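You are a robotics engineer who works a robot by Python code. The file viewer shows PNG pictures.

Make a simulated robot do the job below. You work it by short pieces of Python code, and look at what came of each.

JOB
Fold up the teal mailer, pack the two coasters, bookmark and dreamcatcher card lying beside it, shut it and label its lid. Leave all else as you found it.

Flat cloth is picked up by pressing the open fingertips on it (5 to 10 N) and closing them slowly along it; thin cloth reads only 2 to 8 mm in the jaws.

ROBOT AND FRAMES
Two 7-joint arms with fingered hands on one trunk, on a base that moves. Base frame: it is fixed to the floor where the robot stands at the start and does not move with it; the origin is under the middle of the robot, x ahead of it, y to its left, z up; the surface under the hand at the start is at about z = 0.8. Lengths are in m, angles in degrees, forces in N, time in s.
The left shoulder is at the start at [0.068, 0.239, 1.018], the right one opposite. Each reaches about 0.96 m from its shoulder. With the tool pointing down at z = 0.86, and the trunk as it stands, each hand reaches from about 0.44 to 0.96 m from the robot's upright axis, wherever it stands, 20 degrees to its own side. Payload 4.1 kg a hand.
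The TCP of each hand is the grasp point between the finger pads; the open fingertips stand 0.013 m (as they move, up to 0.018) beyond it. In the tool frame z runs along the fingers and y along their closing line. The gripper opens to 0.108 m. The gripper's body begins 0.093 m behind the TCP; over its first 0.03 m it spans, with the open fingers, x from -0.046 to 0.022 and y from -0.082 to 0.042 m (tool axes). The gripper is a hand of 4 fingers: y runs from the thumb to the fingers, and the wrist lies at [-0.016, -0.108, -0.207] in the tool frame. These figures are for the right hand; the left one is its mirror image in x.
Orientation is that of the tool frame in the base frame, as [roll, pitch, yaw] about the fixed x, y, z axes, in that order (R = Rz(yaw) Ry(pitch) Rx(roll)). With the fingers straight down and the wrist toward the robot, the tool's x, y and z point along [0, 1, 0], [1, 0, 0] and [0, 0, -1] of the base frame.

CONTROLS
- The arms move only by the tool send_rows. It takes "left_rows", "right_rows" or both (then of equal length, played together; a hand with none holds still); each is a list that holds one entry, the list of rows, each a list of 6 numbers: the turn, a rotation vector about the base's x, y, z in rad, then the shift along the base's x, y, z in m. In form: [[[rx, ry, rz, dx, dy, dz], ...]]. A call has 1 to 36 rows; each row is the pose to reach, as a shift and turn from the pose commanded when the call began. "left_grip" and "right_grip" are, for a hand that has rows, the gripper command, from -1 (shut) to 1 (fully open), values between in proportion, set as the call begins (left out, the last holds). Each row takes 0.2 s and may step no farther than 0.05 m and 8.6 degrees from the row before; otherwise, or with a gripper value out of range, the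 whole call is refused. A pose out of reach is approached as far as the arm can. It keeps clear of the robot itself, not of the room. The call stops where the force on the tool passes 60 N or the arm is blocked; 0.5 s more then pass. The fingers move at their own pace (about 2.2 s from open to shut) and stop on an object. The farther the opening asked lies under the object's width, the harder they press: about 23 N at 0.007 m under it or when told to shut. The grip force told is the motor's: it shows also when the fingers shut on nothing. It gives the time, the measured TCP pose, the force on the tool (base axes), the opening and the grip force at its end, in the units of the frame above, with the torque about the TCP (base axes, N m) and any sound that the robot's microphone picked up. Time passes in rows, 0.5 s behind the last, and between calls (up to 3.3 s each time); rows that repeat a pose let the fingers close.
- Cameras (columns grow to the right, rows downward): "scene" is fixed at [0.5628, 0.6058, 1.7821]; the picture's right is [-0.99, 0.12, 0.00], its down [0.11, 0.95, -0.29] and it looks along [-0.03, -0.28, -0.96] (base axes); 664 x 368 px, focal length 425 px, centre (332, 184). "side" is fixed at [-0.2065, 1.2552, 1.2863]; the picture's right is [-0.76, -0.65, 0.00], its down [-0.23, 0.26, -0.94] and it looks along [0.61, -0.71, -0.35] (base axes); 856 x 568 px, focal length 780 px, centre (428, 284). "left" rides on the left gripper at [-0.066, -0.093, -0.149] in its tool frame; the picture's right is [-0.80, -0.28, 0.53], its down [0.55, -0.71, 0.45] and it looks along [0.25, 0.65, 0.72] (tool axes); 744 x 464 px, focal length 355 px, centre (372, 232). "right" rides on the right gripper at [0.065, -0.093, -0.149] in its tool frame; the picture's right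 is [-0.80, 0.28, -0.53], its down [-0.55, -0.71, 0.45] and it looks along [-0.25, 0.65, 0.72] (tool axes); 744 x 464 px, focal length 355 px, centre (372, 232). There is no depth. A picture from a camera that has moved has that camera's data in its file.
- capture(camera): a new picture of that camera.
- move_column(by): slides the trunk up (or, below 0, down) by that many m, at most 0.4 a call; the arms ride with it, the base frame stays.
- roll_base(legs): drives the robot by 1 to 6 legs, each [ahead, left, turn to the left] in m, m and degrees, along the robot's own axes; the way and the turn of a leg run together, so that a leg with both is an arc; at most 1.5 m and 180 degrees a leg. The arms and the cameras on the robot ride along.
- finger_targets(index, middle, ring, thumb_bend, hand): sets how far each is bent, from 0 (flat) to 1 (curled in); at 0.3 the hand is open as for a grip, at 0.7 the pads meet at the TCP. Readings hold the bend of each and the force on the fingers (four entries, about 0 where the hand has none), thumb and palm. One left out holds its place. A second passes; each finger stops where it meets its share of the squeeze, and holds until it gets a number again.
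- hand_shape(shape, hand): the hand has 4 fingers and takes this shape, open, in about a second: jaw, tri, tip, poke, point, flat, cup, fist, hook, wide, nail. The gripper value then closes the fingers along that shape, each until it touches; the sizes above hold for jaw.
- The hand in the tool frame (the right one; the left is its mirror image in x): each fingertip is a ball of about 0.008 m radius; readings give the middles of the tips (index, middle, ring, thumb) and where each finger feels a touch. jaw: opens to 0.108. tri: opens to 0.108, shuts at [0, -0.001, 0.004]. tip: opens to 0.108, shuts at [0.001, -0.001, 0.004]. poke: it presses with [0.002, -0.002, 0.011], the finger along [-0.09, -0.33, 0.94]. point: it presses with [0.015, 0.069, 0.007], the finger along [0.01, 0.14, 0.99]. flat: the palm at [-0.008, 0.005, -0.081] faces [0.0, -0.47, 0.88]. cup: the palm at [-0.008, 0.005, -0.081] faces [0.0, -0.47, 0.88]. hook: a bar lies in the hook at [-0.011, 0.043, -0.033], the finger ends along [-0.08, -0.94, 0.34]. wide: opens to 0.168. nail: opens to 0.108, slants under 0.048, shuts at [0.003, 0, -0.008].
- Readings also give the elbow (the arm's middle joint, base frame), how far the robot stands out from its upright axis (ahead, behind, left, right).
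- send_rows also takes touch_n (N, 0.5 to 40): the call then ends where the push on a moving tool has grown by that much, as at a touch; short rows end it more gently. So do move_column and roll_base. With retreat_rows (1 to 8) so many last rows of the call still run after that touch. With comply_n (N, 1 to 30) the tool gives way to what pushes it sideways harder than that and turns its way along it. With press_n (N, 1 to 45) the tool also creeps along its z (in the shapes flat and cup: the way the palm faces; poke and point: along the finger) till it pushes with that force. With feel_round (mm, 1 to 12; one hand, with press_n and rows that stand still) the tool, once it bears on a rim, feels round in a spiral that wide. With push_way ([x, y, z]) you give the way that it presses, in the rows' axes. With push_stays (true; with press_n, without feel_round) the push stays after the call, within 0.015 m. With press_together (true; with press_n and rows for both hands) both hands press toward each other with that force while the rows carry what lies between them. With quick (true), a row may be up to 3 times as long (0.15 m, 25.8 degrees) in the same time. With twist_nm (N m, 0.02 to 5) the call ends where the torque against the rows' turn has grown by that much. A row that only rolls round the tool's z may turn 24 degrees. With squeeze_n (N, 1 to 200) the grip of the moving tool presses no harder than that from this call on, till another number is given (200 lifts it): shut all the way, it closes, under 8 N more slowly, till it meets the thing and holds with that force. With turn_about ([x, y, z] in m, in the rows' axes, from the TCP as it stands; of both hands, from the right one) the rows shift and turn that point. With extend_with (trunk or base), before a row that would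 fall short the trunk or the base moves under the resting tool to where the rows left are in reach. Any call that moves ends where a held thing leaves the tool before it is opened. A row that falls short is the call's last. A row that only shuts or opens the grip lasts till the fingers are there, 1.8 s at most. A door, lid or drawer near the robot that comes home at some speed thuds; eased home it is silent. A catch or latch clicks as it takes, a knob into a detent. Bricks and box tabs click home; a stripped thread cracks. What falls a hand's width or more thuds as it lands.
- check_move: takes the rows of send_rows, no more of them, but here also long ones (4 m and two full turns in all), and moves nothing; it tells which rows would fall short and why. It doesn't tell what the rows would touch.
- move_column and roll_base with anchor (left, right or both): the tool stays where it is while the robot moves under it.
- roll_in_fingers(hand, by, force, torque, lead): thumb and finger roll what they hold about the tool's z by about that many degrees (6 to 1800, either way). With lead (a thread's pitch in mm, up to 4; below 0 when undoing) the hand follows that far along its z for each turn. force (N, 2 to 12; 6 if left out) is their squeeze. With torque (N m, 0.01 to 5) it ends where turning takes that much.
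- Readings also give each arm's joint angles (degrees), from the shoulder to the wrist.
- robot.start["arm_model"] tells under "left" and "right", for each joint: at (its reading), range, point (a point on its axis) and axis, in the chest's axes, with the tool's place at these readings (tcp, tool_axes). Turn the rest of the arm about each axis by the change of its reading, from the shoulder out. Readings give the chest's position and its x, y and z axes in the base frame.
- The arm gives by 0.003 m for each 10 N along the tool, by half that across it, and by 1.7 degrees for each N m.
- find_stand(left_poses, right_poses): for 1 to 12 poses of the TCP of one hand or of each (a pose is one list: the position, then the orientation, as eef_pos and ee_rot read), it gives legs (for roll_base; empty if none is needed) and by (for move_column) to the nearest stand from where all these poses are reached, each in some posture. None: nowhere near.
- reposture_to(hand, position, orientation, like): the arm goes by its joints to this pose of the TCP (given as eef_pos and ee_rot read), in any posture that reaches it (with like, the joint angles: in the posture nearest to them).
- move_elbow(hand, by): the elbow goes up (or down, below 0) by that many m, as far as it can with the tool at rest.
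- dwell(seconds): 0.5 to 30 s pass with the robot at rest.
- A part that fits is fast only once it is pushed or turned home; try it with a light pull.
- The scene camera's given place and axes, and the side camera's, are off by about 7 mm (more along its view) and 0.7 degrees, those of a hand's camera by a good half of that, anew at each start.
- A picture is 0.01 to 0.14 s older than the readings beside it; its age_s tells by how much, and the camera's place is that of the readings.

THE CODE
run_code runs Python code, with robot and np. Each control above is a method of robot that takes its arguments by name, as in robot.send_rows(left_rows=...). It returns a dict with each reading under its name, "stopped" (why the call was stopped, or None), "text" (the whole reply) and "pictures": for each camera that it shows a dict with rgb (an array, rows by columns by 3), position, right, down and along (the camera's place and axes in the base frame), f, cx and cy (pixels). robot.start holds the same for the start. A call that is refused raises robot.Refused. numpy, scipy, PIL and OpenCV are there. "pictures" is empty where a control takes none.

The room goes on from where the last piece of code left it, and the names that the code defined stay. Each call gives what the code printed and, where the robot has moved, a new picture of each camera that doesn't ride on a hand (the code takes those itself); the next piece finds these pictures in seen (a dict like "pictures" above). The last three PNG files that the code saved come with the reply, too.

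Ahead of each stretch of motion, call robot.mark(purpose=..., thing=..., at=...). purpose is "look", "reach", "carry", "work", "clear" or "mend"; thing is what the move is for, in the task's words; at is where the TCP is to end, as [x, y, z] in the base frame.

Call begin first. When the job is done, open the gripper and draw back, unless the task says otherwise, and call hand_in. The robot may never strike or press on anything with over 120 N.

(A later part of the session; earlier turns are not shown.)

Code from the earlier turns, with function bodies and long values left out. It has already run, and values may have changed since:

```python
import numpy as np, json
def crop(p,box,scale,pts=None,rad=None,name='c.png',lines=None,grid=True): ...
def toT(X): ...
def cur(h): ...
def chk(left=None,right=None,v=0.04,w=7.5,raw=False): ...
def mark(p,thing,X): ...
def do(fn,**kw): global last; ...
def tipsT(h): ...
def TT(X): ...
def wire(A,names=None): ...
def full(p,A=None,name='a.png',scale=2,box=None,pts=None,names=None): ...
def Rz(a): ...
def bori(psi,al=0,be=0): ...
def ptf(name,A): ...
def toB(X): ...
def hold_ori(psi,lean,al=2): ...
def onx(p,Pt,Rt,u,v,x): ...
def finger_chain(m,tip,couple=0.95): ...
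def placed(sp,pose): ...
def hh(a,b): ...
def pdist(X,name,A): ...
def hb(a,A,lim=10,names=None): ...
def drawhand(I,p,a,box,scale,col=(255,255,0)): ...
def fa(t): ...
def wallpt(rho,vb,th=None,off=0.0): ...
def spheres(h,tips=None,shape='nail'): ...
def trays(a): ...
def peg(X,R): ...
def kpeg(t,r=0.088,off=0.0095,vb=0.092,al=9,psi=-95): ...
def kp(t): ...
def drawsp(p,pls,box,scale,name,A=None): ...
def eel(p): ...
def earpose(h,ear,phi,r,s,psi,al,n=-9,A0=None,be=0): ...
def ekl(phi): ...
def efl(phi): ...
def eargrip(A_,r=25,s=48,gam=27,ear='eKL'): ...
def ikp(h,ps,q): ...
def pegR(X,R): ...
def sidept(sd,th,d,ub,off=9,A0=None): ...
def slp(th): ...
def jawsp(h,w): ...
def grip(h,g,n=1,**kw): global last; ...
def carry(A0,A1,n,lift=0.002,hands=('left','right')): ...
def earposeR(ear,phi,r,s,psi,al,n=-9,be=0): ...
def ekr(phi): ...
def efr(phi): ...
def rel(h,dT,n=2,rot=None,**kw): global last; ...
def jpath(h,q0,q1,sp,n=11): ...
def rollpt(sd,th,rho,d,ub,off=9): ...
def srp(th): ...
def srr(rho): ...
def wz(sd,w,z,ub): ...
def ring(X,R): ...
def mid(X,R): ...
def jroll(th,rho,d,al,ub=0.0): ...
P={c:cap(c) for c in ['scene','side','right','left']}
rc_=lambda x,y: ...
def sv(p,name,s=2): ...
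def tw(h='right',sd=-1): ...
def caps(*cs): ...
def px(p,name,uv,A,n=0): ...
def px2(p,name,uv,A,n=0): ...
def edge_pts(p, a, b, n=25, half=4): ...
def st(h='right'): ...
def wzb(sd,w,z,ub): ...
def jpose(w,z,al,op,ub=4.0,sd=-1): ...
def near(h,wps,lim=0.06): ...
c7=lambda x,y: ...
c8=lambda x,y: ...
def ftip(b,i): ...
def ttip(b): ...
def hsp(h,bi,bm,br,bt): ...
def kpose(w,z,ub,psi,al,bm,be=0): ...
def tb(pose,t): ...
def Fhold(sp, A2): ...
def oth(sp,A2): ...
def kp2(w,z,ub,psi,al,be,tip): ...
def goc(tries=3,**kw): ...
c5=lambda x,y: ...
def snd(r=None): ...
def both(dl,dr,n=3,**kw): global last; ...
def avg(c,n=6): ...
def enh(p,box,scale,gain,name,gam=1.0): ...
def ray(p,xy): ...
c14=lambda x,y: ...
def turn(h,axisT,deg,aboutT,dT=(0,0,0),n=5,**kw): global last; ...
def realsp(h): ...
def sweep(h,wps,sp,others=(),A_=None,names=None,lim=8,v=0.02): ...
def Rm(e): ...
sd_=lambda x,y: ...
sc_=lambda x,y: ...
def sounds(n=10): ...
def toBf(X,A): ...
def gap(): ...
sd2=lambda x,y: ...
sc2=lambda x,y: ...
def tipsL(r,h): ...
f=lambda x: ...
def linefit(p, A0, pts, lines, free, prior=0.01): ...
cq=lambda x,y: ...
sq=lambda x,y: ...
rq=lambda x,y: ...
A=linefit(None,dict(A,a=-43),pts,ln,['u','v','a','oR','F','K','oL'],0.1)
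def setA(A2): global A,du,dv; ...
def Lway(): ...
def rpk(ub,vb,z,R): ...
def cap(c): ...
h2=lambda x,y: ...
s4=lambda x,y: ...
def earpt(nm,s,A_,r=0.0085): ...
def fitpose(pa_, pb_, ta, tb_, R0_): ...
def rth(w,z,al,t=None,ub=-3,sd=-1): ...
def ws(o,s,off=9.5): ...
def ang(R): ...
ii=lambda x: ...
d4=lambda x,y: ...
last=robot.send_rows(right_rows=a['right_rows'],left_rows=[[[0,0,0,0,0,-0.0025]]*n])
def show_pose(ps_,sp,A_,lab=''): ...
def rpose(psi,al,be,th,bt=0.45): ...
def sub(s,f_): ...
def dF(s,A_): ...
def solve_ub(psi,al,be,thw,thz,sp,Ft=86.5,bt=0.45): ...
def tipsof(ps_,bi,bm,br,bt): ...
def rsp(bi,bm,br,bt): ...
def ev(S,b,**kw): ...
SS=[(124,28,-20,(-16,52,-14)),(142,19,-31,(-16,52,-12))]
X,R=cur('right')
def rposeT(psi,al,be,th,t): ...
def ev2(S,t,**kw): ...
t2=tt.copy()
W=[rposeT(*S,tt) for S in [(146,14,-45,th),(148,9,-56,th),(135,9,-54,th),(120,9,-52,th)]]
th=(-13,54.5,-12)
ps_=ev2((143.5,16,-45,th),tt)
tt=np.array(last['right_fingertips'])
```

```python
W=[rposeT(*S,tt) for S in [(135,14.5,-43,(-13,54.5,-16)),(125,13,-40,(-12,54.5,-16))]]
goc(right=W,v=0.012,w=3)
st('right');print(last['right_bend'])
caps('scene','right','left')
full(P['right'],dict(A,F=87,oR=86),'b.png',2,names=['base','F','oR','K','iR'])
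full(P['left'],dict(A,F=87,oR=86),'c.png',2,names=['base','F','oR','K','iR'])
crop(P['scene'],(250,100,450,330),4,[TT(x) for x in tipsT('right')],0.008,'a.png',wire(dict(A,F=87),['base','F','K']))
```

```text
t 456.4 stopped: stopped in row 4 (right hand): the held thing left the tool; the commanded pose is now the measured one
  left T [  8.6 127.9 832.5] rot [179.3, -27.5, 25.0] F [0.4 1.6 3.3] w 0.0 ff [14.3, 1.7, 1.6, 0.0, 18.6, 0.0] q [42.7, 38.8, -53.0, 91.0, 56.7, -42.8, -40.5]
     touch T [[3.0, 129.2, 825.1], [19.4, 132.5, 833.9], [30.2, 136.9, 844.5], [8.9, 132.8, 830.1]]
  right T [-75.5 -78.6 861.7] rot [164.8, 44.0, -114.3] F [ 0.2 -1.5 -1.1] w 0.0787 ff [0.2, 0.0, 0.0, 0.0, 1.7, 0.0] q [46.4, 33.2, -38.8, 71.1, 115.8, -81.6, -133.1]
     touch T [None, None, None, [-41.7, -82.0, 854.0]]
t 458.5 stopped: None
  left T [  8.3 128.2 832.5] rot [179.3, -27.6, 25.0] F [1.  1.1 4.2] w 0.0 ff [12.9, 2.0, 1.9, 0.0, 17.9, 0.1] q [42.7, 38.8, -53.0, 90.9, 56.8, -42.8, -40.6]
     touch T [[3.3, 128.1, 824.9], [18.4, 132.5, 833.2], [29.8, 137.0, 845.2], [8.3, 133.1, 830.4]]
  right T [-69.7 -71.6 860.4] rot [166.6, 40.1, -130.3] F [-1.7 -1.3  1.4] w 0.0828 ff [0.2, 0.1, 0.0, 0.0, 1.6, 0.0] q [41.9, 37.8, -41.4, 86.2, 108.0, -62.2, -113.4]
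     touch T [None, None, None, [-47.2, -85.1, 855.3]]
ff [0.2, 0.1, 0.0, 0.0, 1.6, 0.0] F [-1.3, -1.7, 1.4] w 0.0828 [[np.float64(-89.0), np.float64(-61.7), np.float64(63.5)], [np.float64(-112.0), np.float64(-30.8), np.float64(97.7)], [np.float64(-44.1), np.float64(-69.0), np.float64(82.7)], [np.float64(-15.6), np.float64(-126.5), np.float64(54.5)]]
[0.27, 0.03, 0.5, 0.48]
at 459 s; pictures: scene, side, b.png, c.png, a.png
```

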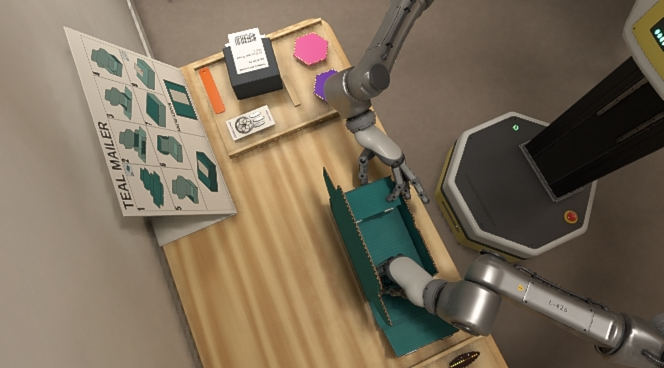

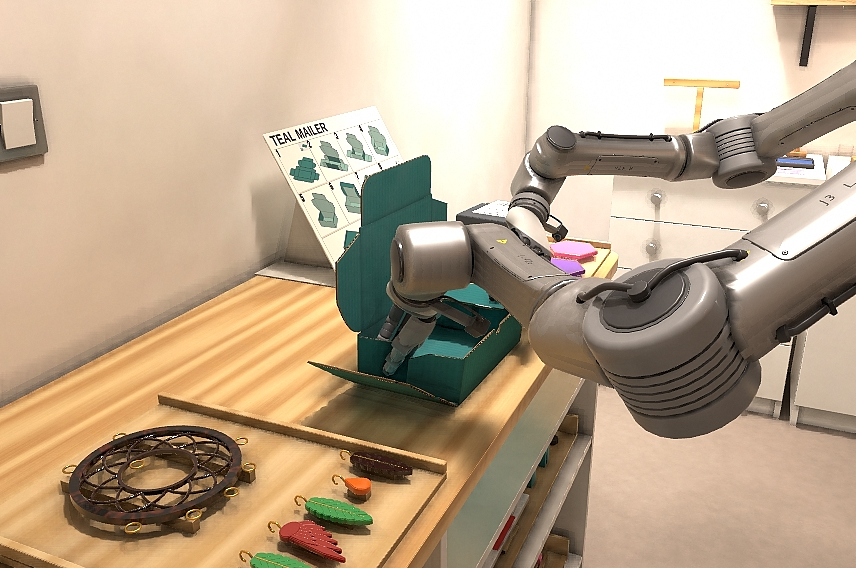

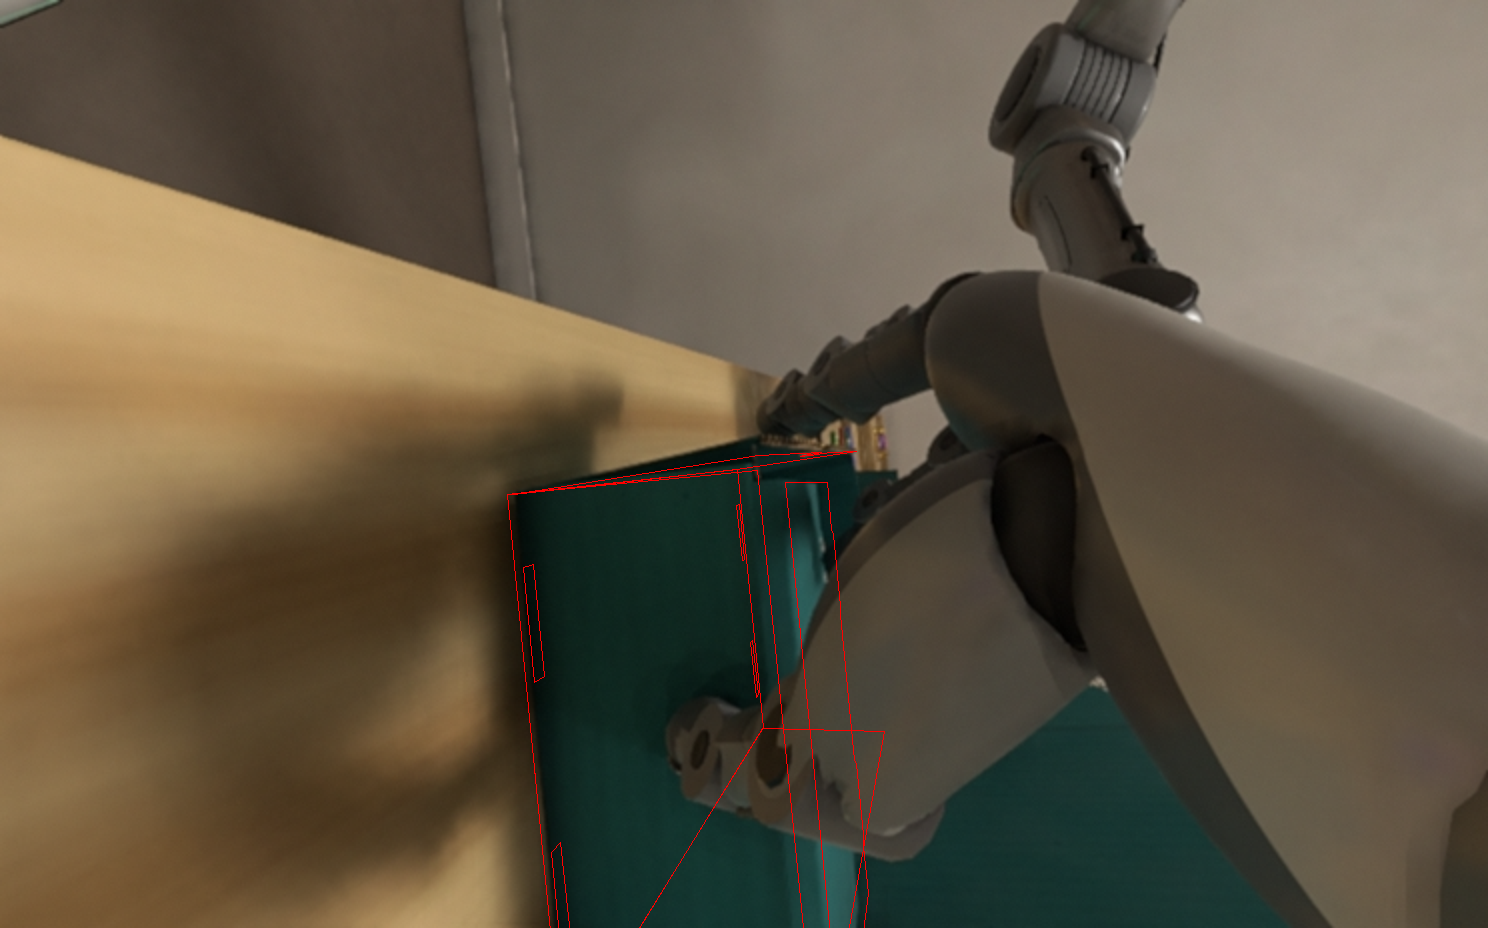

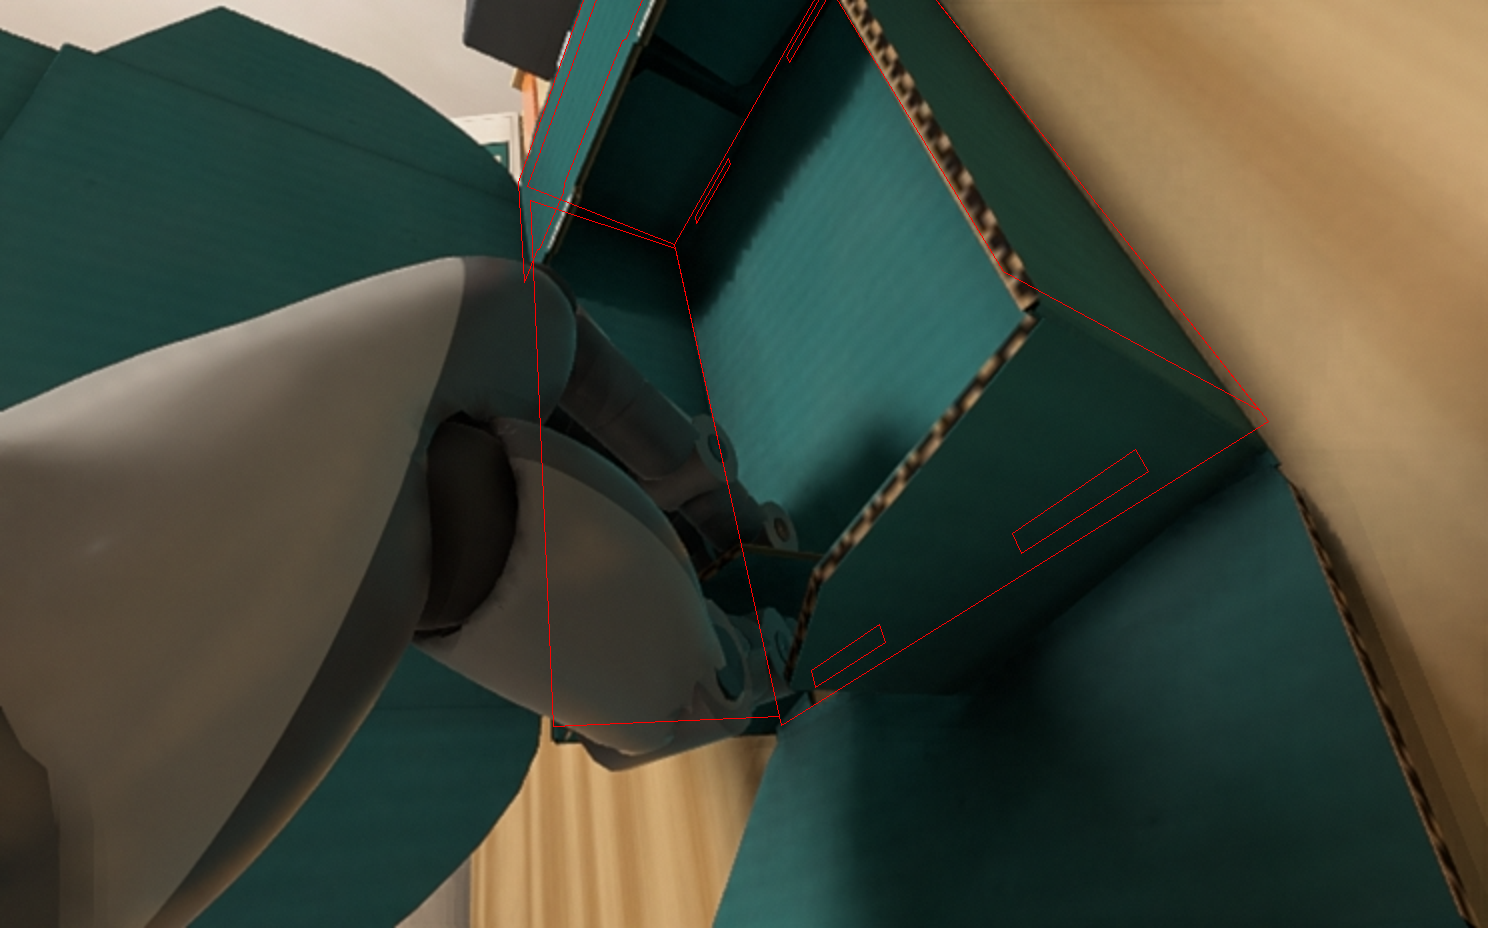

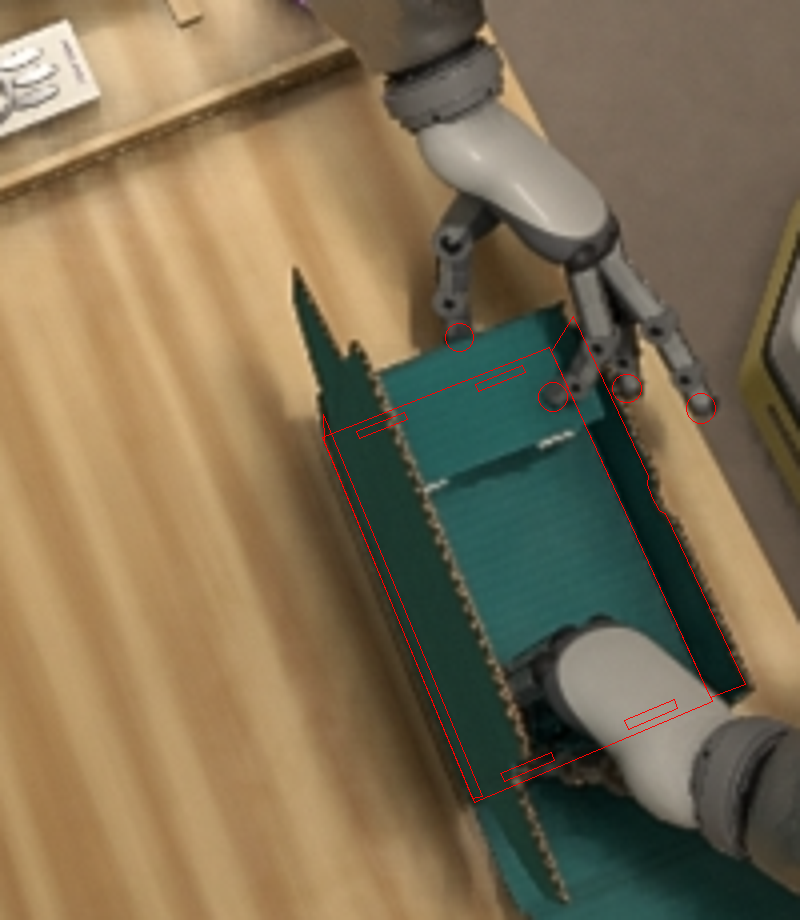

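```python
mark('work','teal mailer: right inner wall',wzb(-1,10,35,-20))
rel('left',(0,0,-0.002),n=1)
do('finger_targets',hand='right',middle=0.5)
st('right');tt=np.array(last['right_fingertips']);print(tt,last['right_bend'])
for S in [(123,10,-28,(-11.5,53,-16)),(121,5,-12,(-11,48,-16)),(120,3,-8,(-10.5,38,-17))]: ev2(S,tt,F=88,oR=88,iR=80)
```

```text
t 459.4 stopped: None
  left T [  8.2 127.4 831. ] rot [179.3, -27.8, 25.0] F [1.7 2.  6.2] w 0.0 ff [15.2, 1.9, 2.0, 0.0, 20.6, 0.0] q [42.6, 38.8, -53.0, 90.8, 56.7, -42.6, -40.6]
     touch T [[1.2, 128.3, 824.2], [19.5, 131.7, 832.1], [31.3, 135.6, 843.6], [8.5, 131.7, 828.5]]
  right T [-70.2 -72.  859.9] rot [166.6, 40.1, -130.1] F [-2.1 -1.3  0.6] w 0.0803 ff [1.9, 0.1, 0.0, 0.0, 1.9, 0.0] q [41.9, 37.8, -41.4, 86.2, 108.1, -62.3, -113.4]
     touch T [[-109.8, -28.2, 863.4], None, None, [-46.3, -85.7, 856.1]]
t 460.7 stopped: None
  left T [  8.2 127.4 831. ] rot [179.3, -27.8, 25.0] F [0.6 2.4 5.9] w 0.0 ff [15.0, 1.8, 2.2, 0.0, 20.4, 0.0] q [42.6, 38.8, -53.0, 90.8, 56.7, -42.6, -40.6]
     touch T [[1.4, 128.4, 823.1], [18.4, 131.5, 832.1], [31.0, 135.5, 844.3], [8.2, 132.7, 828.6]]
  right T [-71.1 -72.  861.4] rot [166.2, 40.0, -130.6] F [-1.7 -0.5  2.8] w 0.082 ff [0.0, 4.4, 0.1, 0.1, 2.8, 0.0] q [41.8, 37.7, -41.2, 86.1, 108.4, -62.4, -113.5]
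     touch T [None, [-106.5, -10.7, 870.2], None, [-46.6, -87.6, 856.9]]
ff [0.0, 4.4, 0.1, 0.1, 2.8, 0.0] F [-1.5, -1.0, 2.8] w 0.082 [[np.float64(-87.2), np.float64(-62.7), np.float64(63.9)], [np.float64(-79.0), np.float64(-45.8), np.float64(73.7)], [np.float64(-45.3), np.float64(-69.5), np.float64(83.9)], [np.float64(-14.1), np.float64(-126.6), np.float64(55.1)]]
[[ 0.009   0.064   0.0033]
 [-0.0098  0.0723  0.0083]
 [-0.0273  0.0344  0.0005]
 [-0.0037 -0.0327  0.0023]] [0.28, 0.24, 0.5, 0.48]
(123, 10, -28, (-11.5, 53, -16)) Fhold 89.0 idx {'F': (-1, 'i3')} oth {'F': (-5, 'm3'), 'eFR': (-3, 't3'), 'oR': (1, 't3')} L 101
     [[-83.6, 58.4, 61.0], [-73.2, 75.9, 66.7], [-39.6, 51.6, 75.9], [-16.0, -11.5, 53.0]] cam [-0.111 -0.236  0.949]
(121, 5, -12, (-11, 48, -16)) Fhold 96.0 idx {'F': (-9, 'i2')} oth {'F': (2, 'm3'), 'eFR': (-3, 't3'), 'oR': (1, 't3')} L 92
     [[-77.6, 64.5, 52.6], [-65.6, 81.8, 52.4], [-31.9, 57.2, 60.4], [-16.0, -11.0, 48.0]] cam [-0.096 -0.207  0.982]
(120, 3, -8, (-10.5, 38, -17)) Fhold 99.0 idx {'F': (-9, 'i2'), 'iR': (5, 'i3')} oth {'F': (3, 'm3'), 'eFR': (-4, 't3'), 'oR': (1, 't3'), 'iR': (1, 'r3')} L 88
     [[-76.7, 66.6, 40.3], [-64.3, 83.6, 38.4], [-30.9, 58.8, 46.5], [-17.0, -10.5, 38.0]] cam [-0.094 -0.197  0.982]
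at 461 s; pictures: scene, side
```

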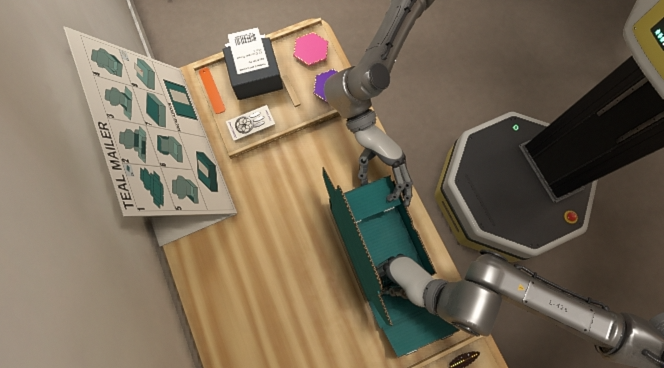

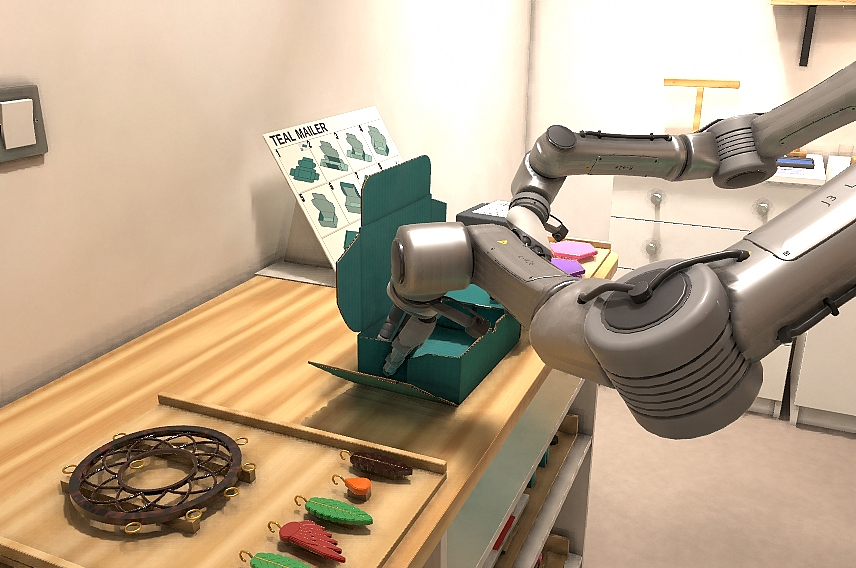

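```python
caps('scene','right','left')
enh(P['right'],(240,130,560,400),4,2.0,'b.png',0.8)
full(P['left'],dict(A,F=89,oR=86),'c.png',2,names=['base','F','oR','K','iR'])
crop(P['scene'],(340,150,450,260),8,[TT(x) for x in tipsT('right')],0.008,'a.png',wire(dict(A,F=89),['base','F','K']))
print(toB(toT(last['right_touch'][1])) if False else last['right_touch'])
```

```text
[None, [-0.0081, 0.0698, 0.0123], None, [-0.0065, -0.0283, 0.0047]]
at 461 s; pictures: b.png, c.png, a.png
```

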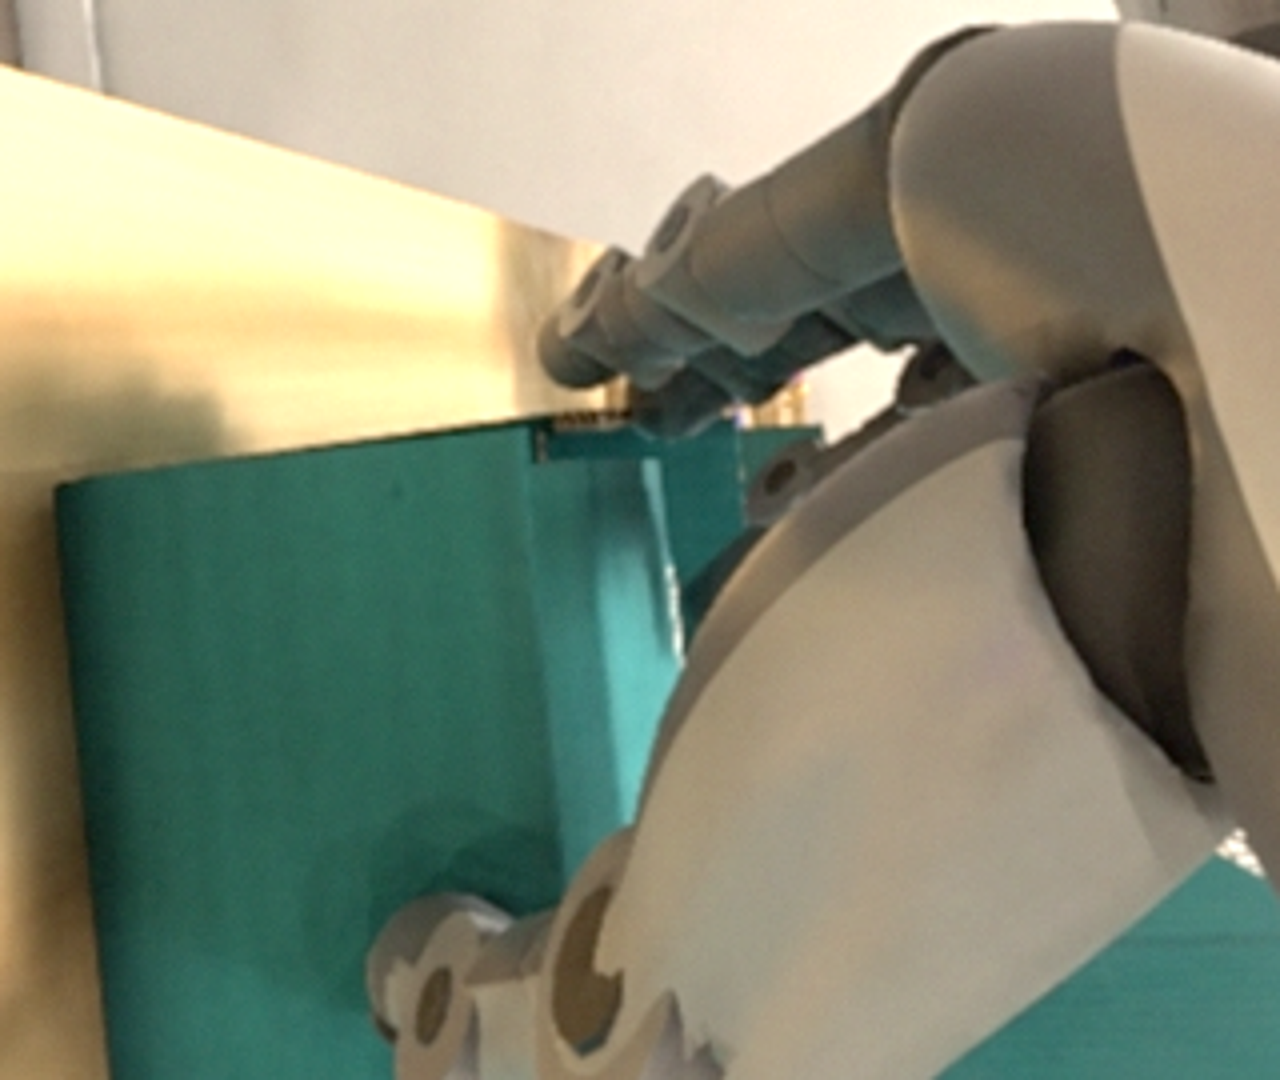

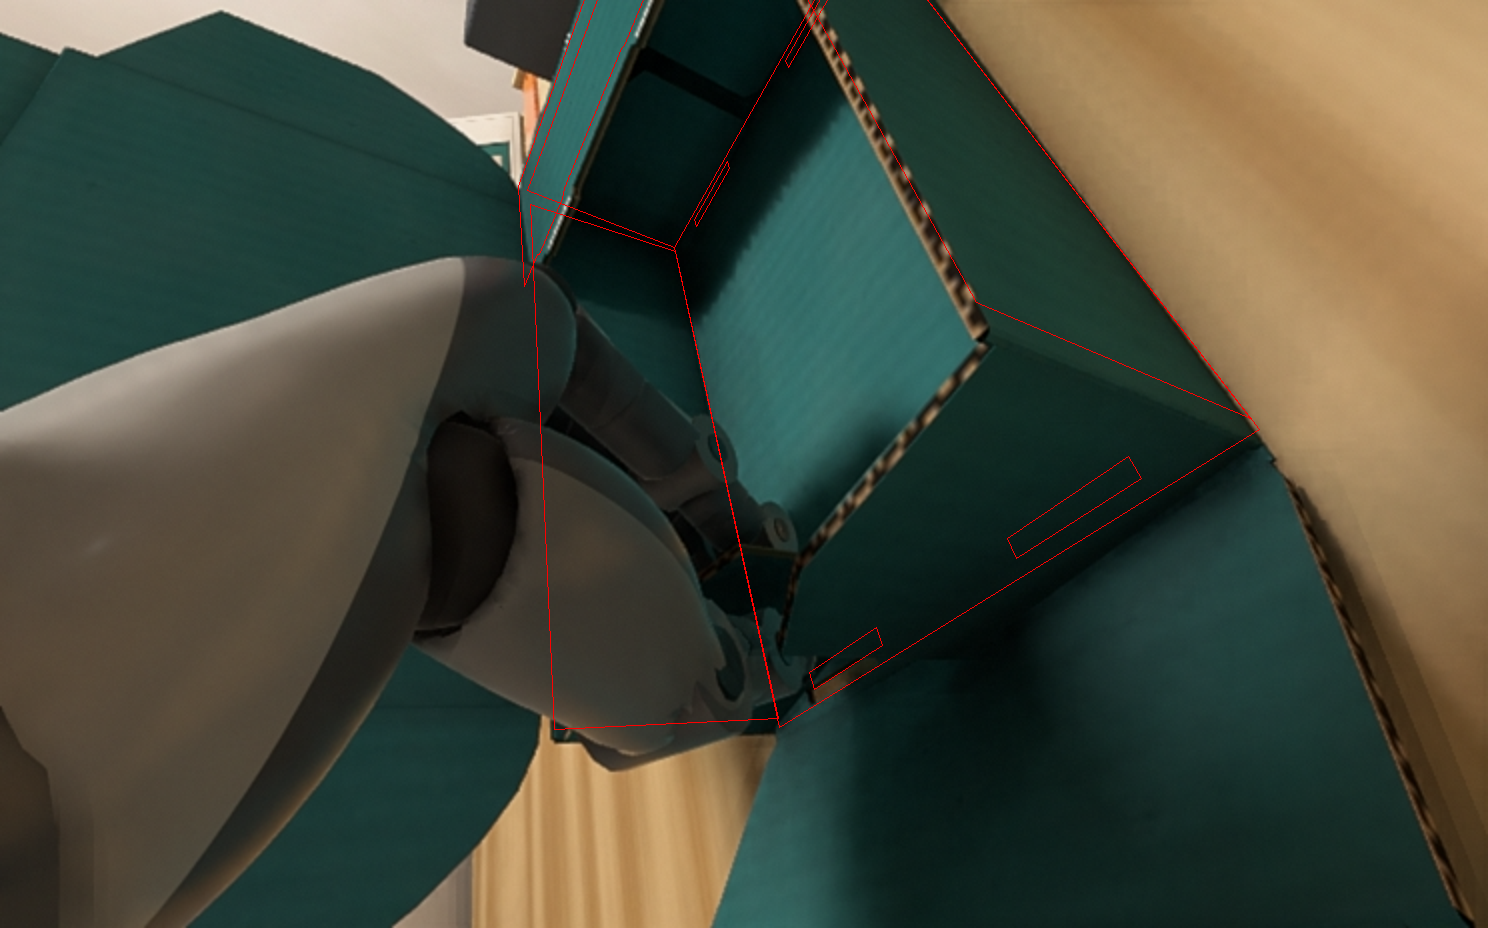

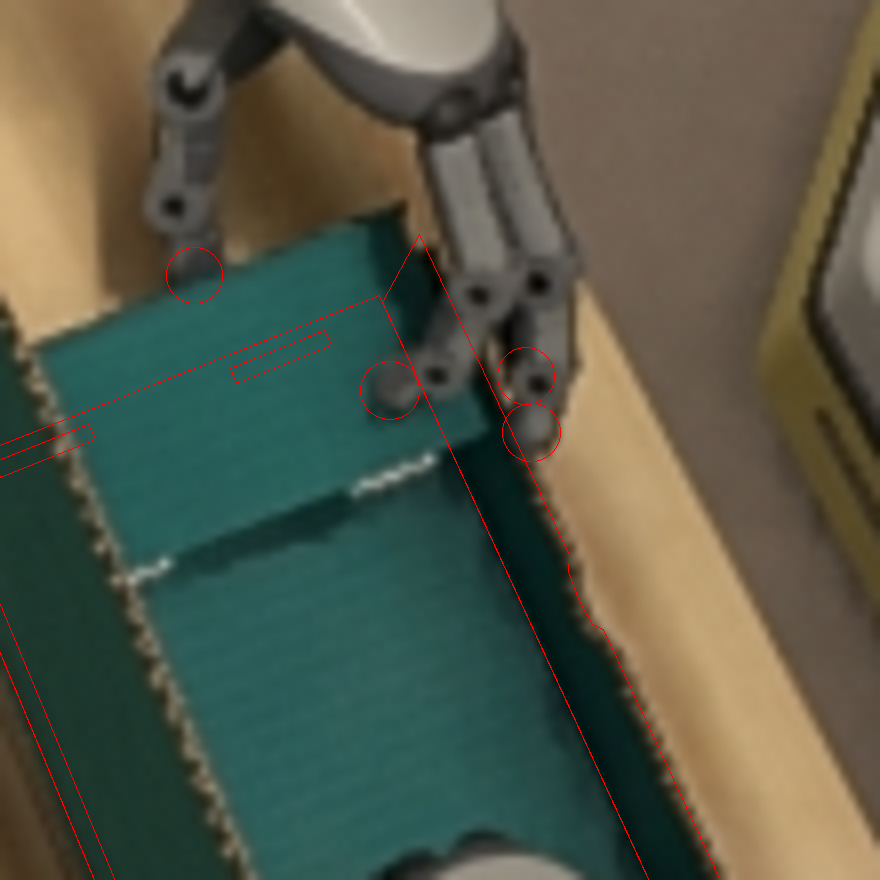

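```python
ps_=ev2((124,17,-41,(-13,55.5,-14.5)),tt,F=88,oR=86)
goc(right=[ps_],v=0.012,w=3)
st('right');print(last['right_bend'])
```

```text
(124, 17, -41, (-13, 55.5, -14.5)) Fhold 84.5 idx {'F': (5, 'i3')} oth {'F': (3, 'm3'), 'eFR': (-1, 't3'), 'oR': (1, 't3'), 'iR': (4, 'r3')} L 111
     [[-89.2, 48.5, 67.8], [-81.4, 65.1, 78.3], [-46.9, 41.9, 87.1], [-14.5, -13.0, 55.5]] cam [-0.107 -0.258  0.911]
t 461.9 stopped: None
  left T [  8.2 127.3 830.9] rot [179.3, -27.8, 25.0] F [1.7 1.1 6.6] w 0.0 ff [14.9, 2.2, 1.6, 0.1, 20.6, 0.0] q [42.7, 38.8, -53.0, 90.8, 56.7, -42.6, -40.6]
     touch T [[1.5, 128.7, 822.4], [17.0, 131.4, 831.8], [30.1, 135.6, 844.1], [7.9, 132.4, 829.7]]
  right T [-73.1 -71.5 864.2] rot [162.9, 41.2, -131.4] F [ 0.  -0.5  3.4] w 0.0839 ff [0.0, 5.9, 0.1, 0.1, 3.3, 0.1] q [41.3, 37.0, -39.4, 84.0, 111.3, -64.5, -116.8]
     touch T [None, [-106.3, -17.9, 871.1], None, [-48.1, -86.4, 858.3]]
ff [0.0, 5.9, 0.1, 0.1, 3.3, 0.1] F [0.2, -0.5, 3.4] w 0.0839 [[np.float64(-90.9), np.float64(-62.7), np.float64(70.0)], [np.float64(-76.4), np.float64(-53.0), np.float64(75.8)], [np.float64(-47.9), np.float64(-70.4), np.float64(88.4)], [np.float64(-15.0), np.float64(-126.2), np.float64(56.3)]]
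[0.28, 0.28, 0.5, 0.48]
at 462 s; pictures: scene, side
```

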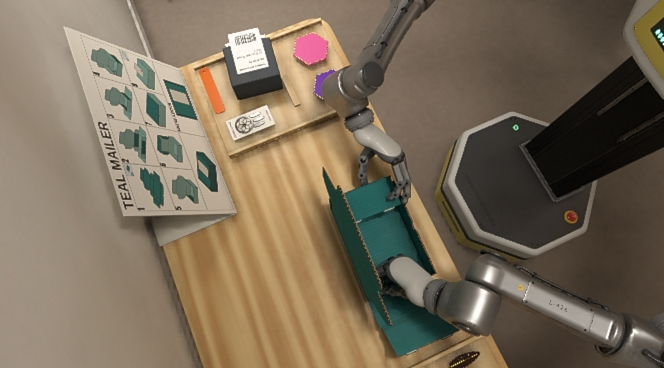

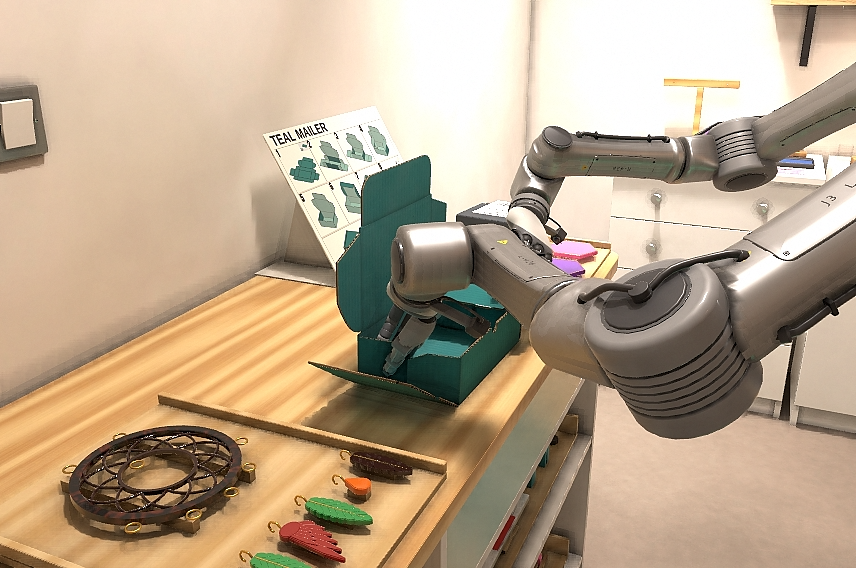

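```python
tt=np.array(last['right_fingertips']);print(tt)
ps_=ev2((120.5,18,-43,(-12.5,56,-15)),tt,F=88,oR=86)
goc(right=[ps_],v=0.012,w=3)
st('right');print(last['right_bend'])
```

```text
[[ 0.0085  0.0654  0.0029]
 [-0.0084  0.0633  0.0097]
 [-0.0273  0.0344  0.0005]
 [-0.0034 -0.0338  0.0023]]
(120.5, 18, -43, (-12.5, 56, -15)) Fhold 85.0 idx {'F': (4, 'i3')} oth {'F': (0, 'm3'), 'eFR': (-2, 't3'), 'oR': (0, 't3'), 'iR': (-2, 'm3')} L 109
     [[-88.2, 54.1, 69.9], [-73.4, 62.9, 76.2], [-46.0, 43.9, 89.0], [-15.0, -12.5, 56.0]] cam [-0.117 -0.255  0.905]
t 463.0 stopped: None
  left T [  8.2 127.3 830.9] rot [179.3, -27.8, 25.0] F [1.1 1.6 6.9] w 0.0 ff [14.9, 2.3, 1.5, 0.0, 20.5, 0.0] q [42.7, 38.8, -53.0, 90.7, 56.8, -42.6, -40.7]
     touch T [[2.1, 127.9, 823.2], [17.0, 131.9, 832.4], [30.5, 136.3, 844.6], [8.5, 132.1, 829.7]]
  right T [-71.1 -70.4 863.4] rot [162.0, 43.2, -134.2] F [-1.8 -2.3  6. ] w 0.0837 ff [0.0, 7.1, 0.0, 0.0, 2.5, 0.0] q [39.5, 37.2, -38.5, 85.8, 110.7, -61.7, -117.0]
     touch T [None, [-102.8, -14.4, 869.7], None, [-47.1, -84.7, 857.4]]
ff [0.0, 7.1, 0.0, 0.0, 2.5, 0.0] F [-1.1, -2.7, 6.0] w 0.0837 [[np.float64(-87.4), np.float64(-59.9), np.float64(69.3)], [np.float64(-73.1), np.float64(-50.7), np.float64(73.5)], [np.float64(-45.2), np.float64(-69.8), np.float64(88.5)], [np.float64(-14.2), np.float64(-126.8), np.float64(55.9)]]
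[0.28, 0.28, 0.5, 0.48]
at 463 s; pictures: scene, side
```

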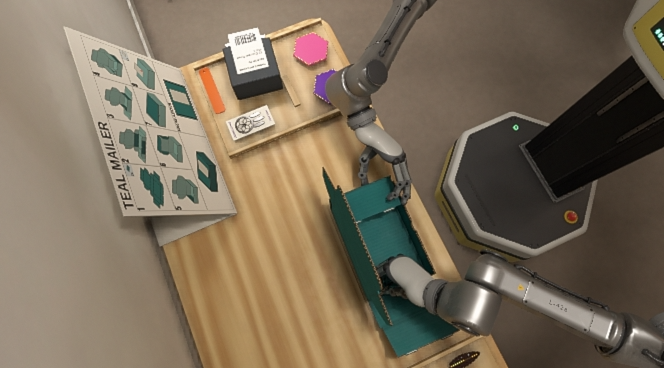

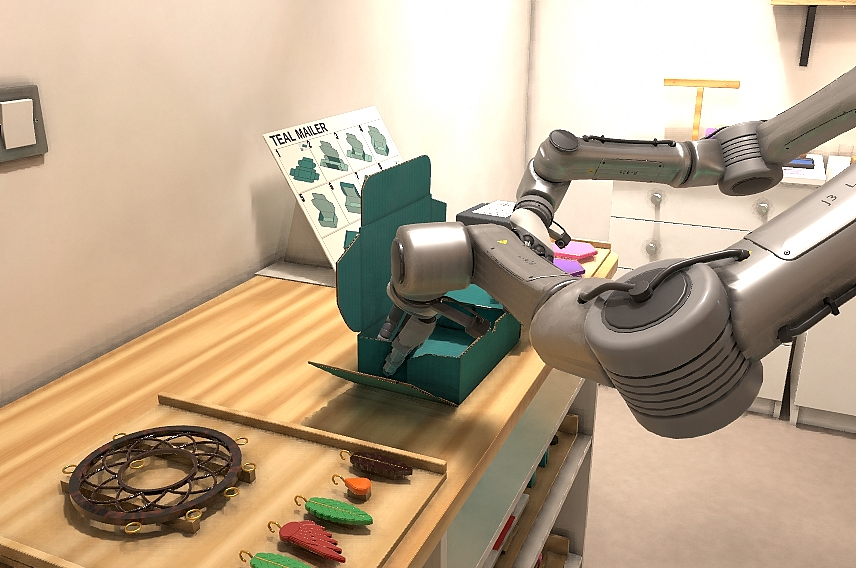

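```python
do('finger_targets',hand='right',middle=0.28)
st('right');print(last['right_bend'],last['right_fingertips'])
```

```text
t 464.3 stopped: None
  left T [  8.2 127.4 830.9] rot [179.3, -27.8, 25.0] F [1.3 2.7 6.6] w 0.0 ff [14.9, 2.3, 1.5, 0.0, 20.7, 0.0] q [42.7, 38.8, -53.0, 90.8, 56.7, -42.7, -40.6]
     touch T [[1.9, 128.4, 823.0], [17.3, 131.1, 832.5], [30.6, 135.2, 844.7], [9.0, 131.8, 829.1]]
  right T [-72.2 -71.2 862. ] rot [163.1, 43.1, -133.6] F [-0.5 -1.5  0. ] w 0.0811 ff [1.1, 0.1, 0.0, 0.0, 2.1, 0.0] q [39.5, 37.3, -38.9, 86.2, 109.9, -61.2, -116.7]
     touch T [[-110.9, -27.0, 867.9], None, None, [-49.3, -86.5, 856.4]]
ff [1.1, 0.1, 0.0, 0.0, 2.1, 0.0] F [0.0, -1.6, 0.0] w 0.0811 [[np.float64(-87.7), np.float64(-62.0), np.float64(66.0)], [np.float64(-77.4), np.float64(-51.8), np.float64(79.6)], [np.float64(-46.4), np.float64(-70.3), np.float64(86.6)], [np.float64(-17.0), np.float64(-126.1), np.float64(54.3)]]
[0.3, 0.28, 0.5, 0.48] [[0.0093, 0.0636, 0.003], [-0.0103, 0.0668, 0.0038], [-0.0273, 0.0344, 0.0005], [-0.0022, -0.0319, 0.002]]
at 464 s; pictures: scene, side
```

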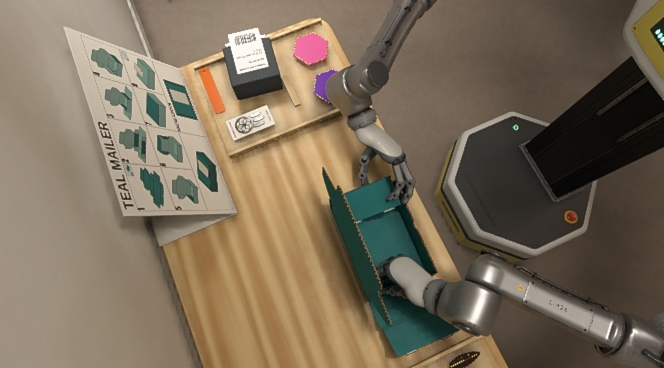

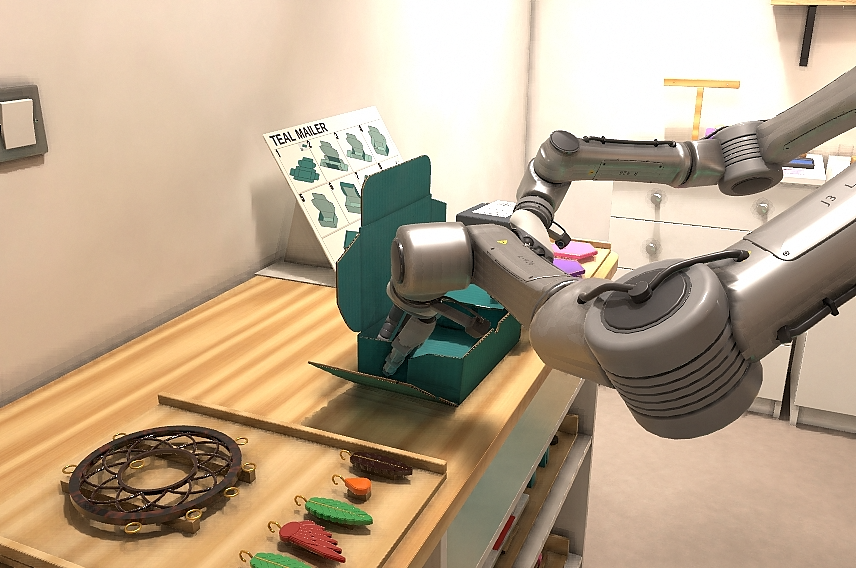

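```python
do('finger_targets',hand='right',middle=0.53,ring=0.52)
st('right');tt=np.array(last['right_fingertips']);print(tt,last['right_bend'])
for S in [(124,11,-30,(-11.5,54,-17)),(127,5,-15,(-11,50,-17)),(127,3,-12,(-10.5,42,-18))]: ev2(S,tt,F=88,oR=88,iR=80)
```

```text
t 465.6 stopped: None
  left T [  8.1 127.1 831. ] rot [179.3, -27.7, 25.0] F [1.1 1.5 6.7] w 0.0 ff [14.3, 2.4, 1.4, 0.0, 19.6, 0.0] q [42.7, 38.8, -53.0, 90.8, 56.8, -42.7, -40.6]
     touch T [[2.2, 129.1, 823.4], [16.5, 130.9, 833.0], [31.2, 134.8, 844.4], [7.9, 131.3, 829.6]]
  right T [-72.  -71.1 862.1] rot [163.0, 43.1, -133.7] F [-0.3 -1.3  0.3] w 0.0841 ff [0.3, 1.0, 0.0, 0.1, 1.6, 0.1] q [39.5, 37.3, -38.9, 86.2, 109.9, -61.1, -116.7]
     touch T [None, [-80.7, -41.8, 861.9], None, [-48.2, -85.8, 856.3]]
ff [0.3, 1.0, 0.0, 0.1, 1.6, 0.1] F [0.1, -1.3, 0.3] w 0.0841 [[np.float64(-89.8), np.float64(-59.7), np.float64(68.2)], [np.float64(-51.8), np.float64(-77.8), np.float64(71.3)], [np.float64(-44.7), np.float64(-71.9), np.float64(85.2)], [np.float64(-16.8), np.float64(-126.0), np.float64(54.4)]]
[[ 0.0086  0.0671  0.0019]
 [-0.0103  0.0295  0.0045]
 [-0.0265  0.0319  0.0011]
 [-0.0022 -0.0319  0.002 ]] [0.27, 0.54, 0.52, 0.48]
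(124, 11, -30, (-11.5, 54, -17)) Fhold 86.0 idx {'F': (2, 'i3')} oth {'eFR': (-3, 't3'), 'oR': (1, 't3')} L 107
     [[-87.0, 58.5, 65.0], [-49.0, 40.2, 66.1], [-39.9, 48.4, 77.5], [-17.0, -11.5, 54.0]] cam [-0.108 -0.24   0.944]
(127, 5, -15, (-11, 50, -17)) Fhold 89.0 idx {'F': (-1, 'i2')} oth {'eFR': (-3, 't3'), 'oR': (1, 't3'), 'iR': (-2, 'm3')} L 100
     [[-86.5, 60.1, 55.6], [-48.3, 42.3, 54.9], [-37.8, 52.8, 62.5], [-17.0, -11.0, 50.0]] cam [-0.089 -0.215  0.979]
(127, 3, -12, (-10.5, 42, -18)) Fhold 90.0 idx {'F': (-2, 'i2')} oth {'eFR': (-3, 't3'), 'oR': (1, 't3'), 'iR': (-7, 'm3')} L 98
     [[-86.8, 61.4, 44.9], [-48.8, 43.3, 44.4], [-38.0, 54.1, 51.2], [-18.0, -10.5, 42.0]] cam [-0.088 -0.207  0.979]
at 466 s; pictures: scene, side
```

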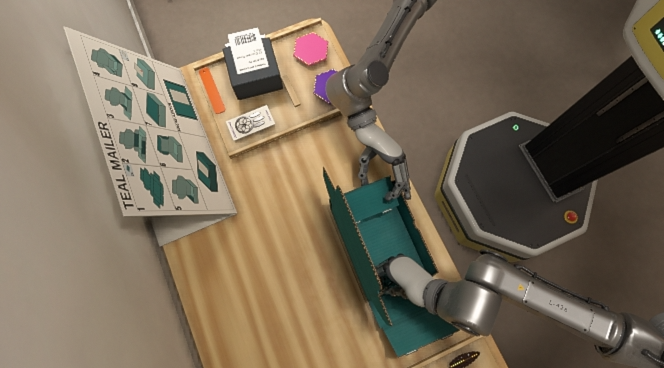

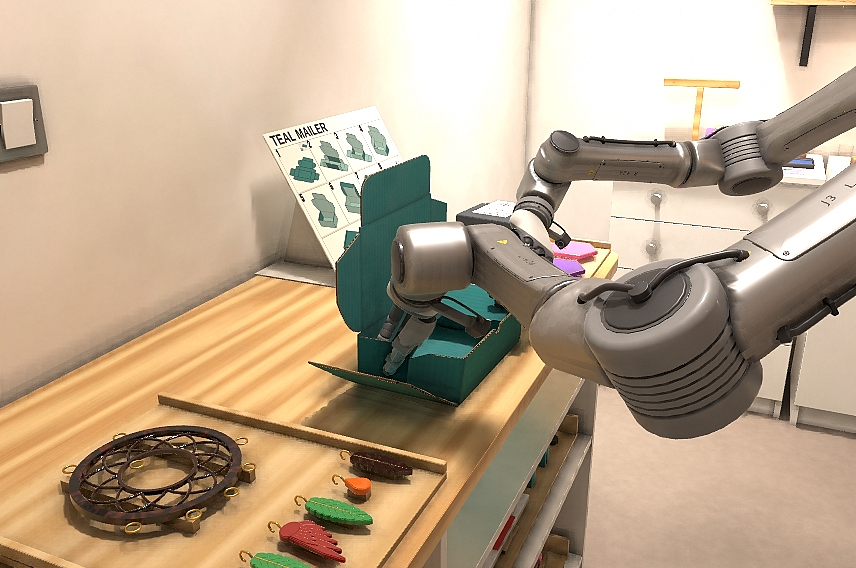

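```python
W=[rposeT(*S,tt) for S in [(123.5,11,-30,(-11,54,-17)),(127.5,5,-15,(-10.5,50,-17)),(128,3,-12,(-10,42,-18))]]
goc(right=W,v=0.01,w=4)
st('right');print(last['right_bend'])
do('finger_targets',hand='right',middle=0.68,ring=0.72)
st('right');tt=np.array(last['right_fingertips']);print(tt,last['right_bend'])
caps('scene','right','left')
full(P['right'],dict(A,F=88,oR=89),'b.png',2,names=['base','F','oR','K'])
full(P['left'],dict(A,F=88,oR=89,tR=72,iR=75),'c.png',2,names=['base','F','oR','K','iR'])
crop(P['scene'],(250,100,450,330),4,[TT(x) for x in tipsT('right')],0.008,'a.png',wire(dict(A,F=88),['base','F','K']))
```

```text
t 468.1 stopped: None
  left T [  8.1 127.9 830.9] rot [179.4, -27.9, 25.0] F [2.6 2.  7.1] w 0.0 ff [14.8, 2.1, 1.7, 0.0, 20.1, 0.0] q [42.7, 38.8, -53.0, 90.7, 56.8, -42.6, -40.7]
     touch T [[0.4, 128.4, 823.2], [17.0, 132.3, 832.3], [30.6, 135.8, 844.1], [8.0, 133.9, 829.4]]
  right T [-69.1 -63.7 852.7] rot [176.8, 12.4, -127.6] F [ 0.7  0.9 12. ] w 0.0842 ff [0.0, 11.3, 0.1, 0.1, 4.0, 0.0] q [56.2, 32.3, -53.6, 76.6, 101.4, -74.1, -87.9]
     touch T [None, [-81.2, -32.5, 842.6], None, [-47.0, -80.6, 850.7]]
ff [0.0, 11.3, 0.1, 0.1, 4.0, 0.0] F [0.4, 1.1, 12.0] w 0.0842 [[np.float64(-84.8), np.float64(-50.7), np.float64(51.2)], [np.float64(-49.1), np.float64(-64.8), np.float64(50.9)], [np.float64(-36.8), np.float64(-56.9), np.float64(58.1)], [np.float64(-14.5), np.float64(-121.5), np.float64(48.9)]]
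[0.28, 0.51, 0.52, 0.48]
t 469.5 stopped: None
  left T [  8.1 127.9 830.9] rot [179.4, -27.9, 25.0] F [0.9 2.6 5.8] w 0.0 ff [14.4, 2.2, 1.5, 0.0, 19.9, 0.0] q [42.7, 38.7, -53.1, 90.6, 56.8, -42.6, -40.8]
     touch T [[0.6, 128.6, 822.8], [16.7, 132.3, 832.4], [30.2, 134.9, 844.5], [8.2, 134.2, 829.1]]
  right T [-69.1 -63.4 853.5] rot [176.5, 12.3, -127.7] F [-1.3  0.4 14.6] w 0.084 ff [0.1, 13.1, 0.1, 0.0, 4.8, 0.0] q [56.2, 32.3, -53.5, 76.6, 101.6, -74.1, -87.9]
     touch T [None, [-80.3, -34.4, 841.5], None, [-46.6, -82.1, 850.7]]
ff [0.1, 13.1, 0.1, 0.0, 4.8, 0.0] F [-1.4, 0.0, 14.6] w 0.084 [[np.float64(-84.0), np.float64(-51.6), np.float64(52.6)], [np.float64(-48.5), np.float64(-65.6), np.float64(50.7)], [np.float64(-20.0), np.float64(-75.1), np.float64(60.9)], [np.float64(-14.7), np.float64(-121.7), np.float64(49.6)]]
[[ 0.0086  0.0646  0.002 ]
 [-0.0102  0.0316  0.006 ]
 [-0.0289  0.0072 -0.0019]
 [-0.0029 -0.0334  0.0016]] [0.28, 0.52, 0.71, 0.48]
at 470 s; pictures: scene, side, b.png, c.png, a.png
```

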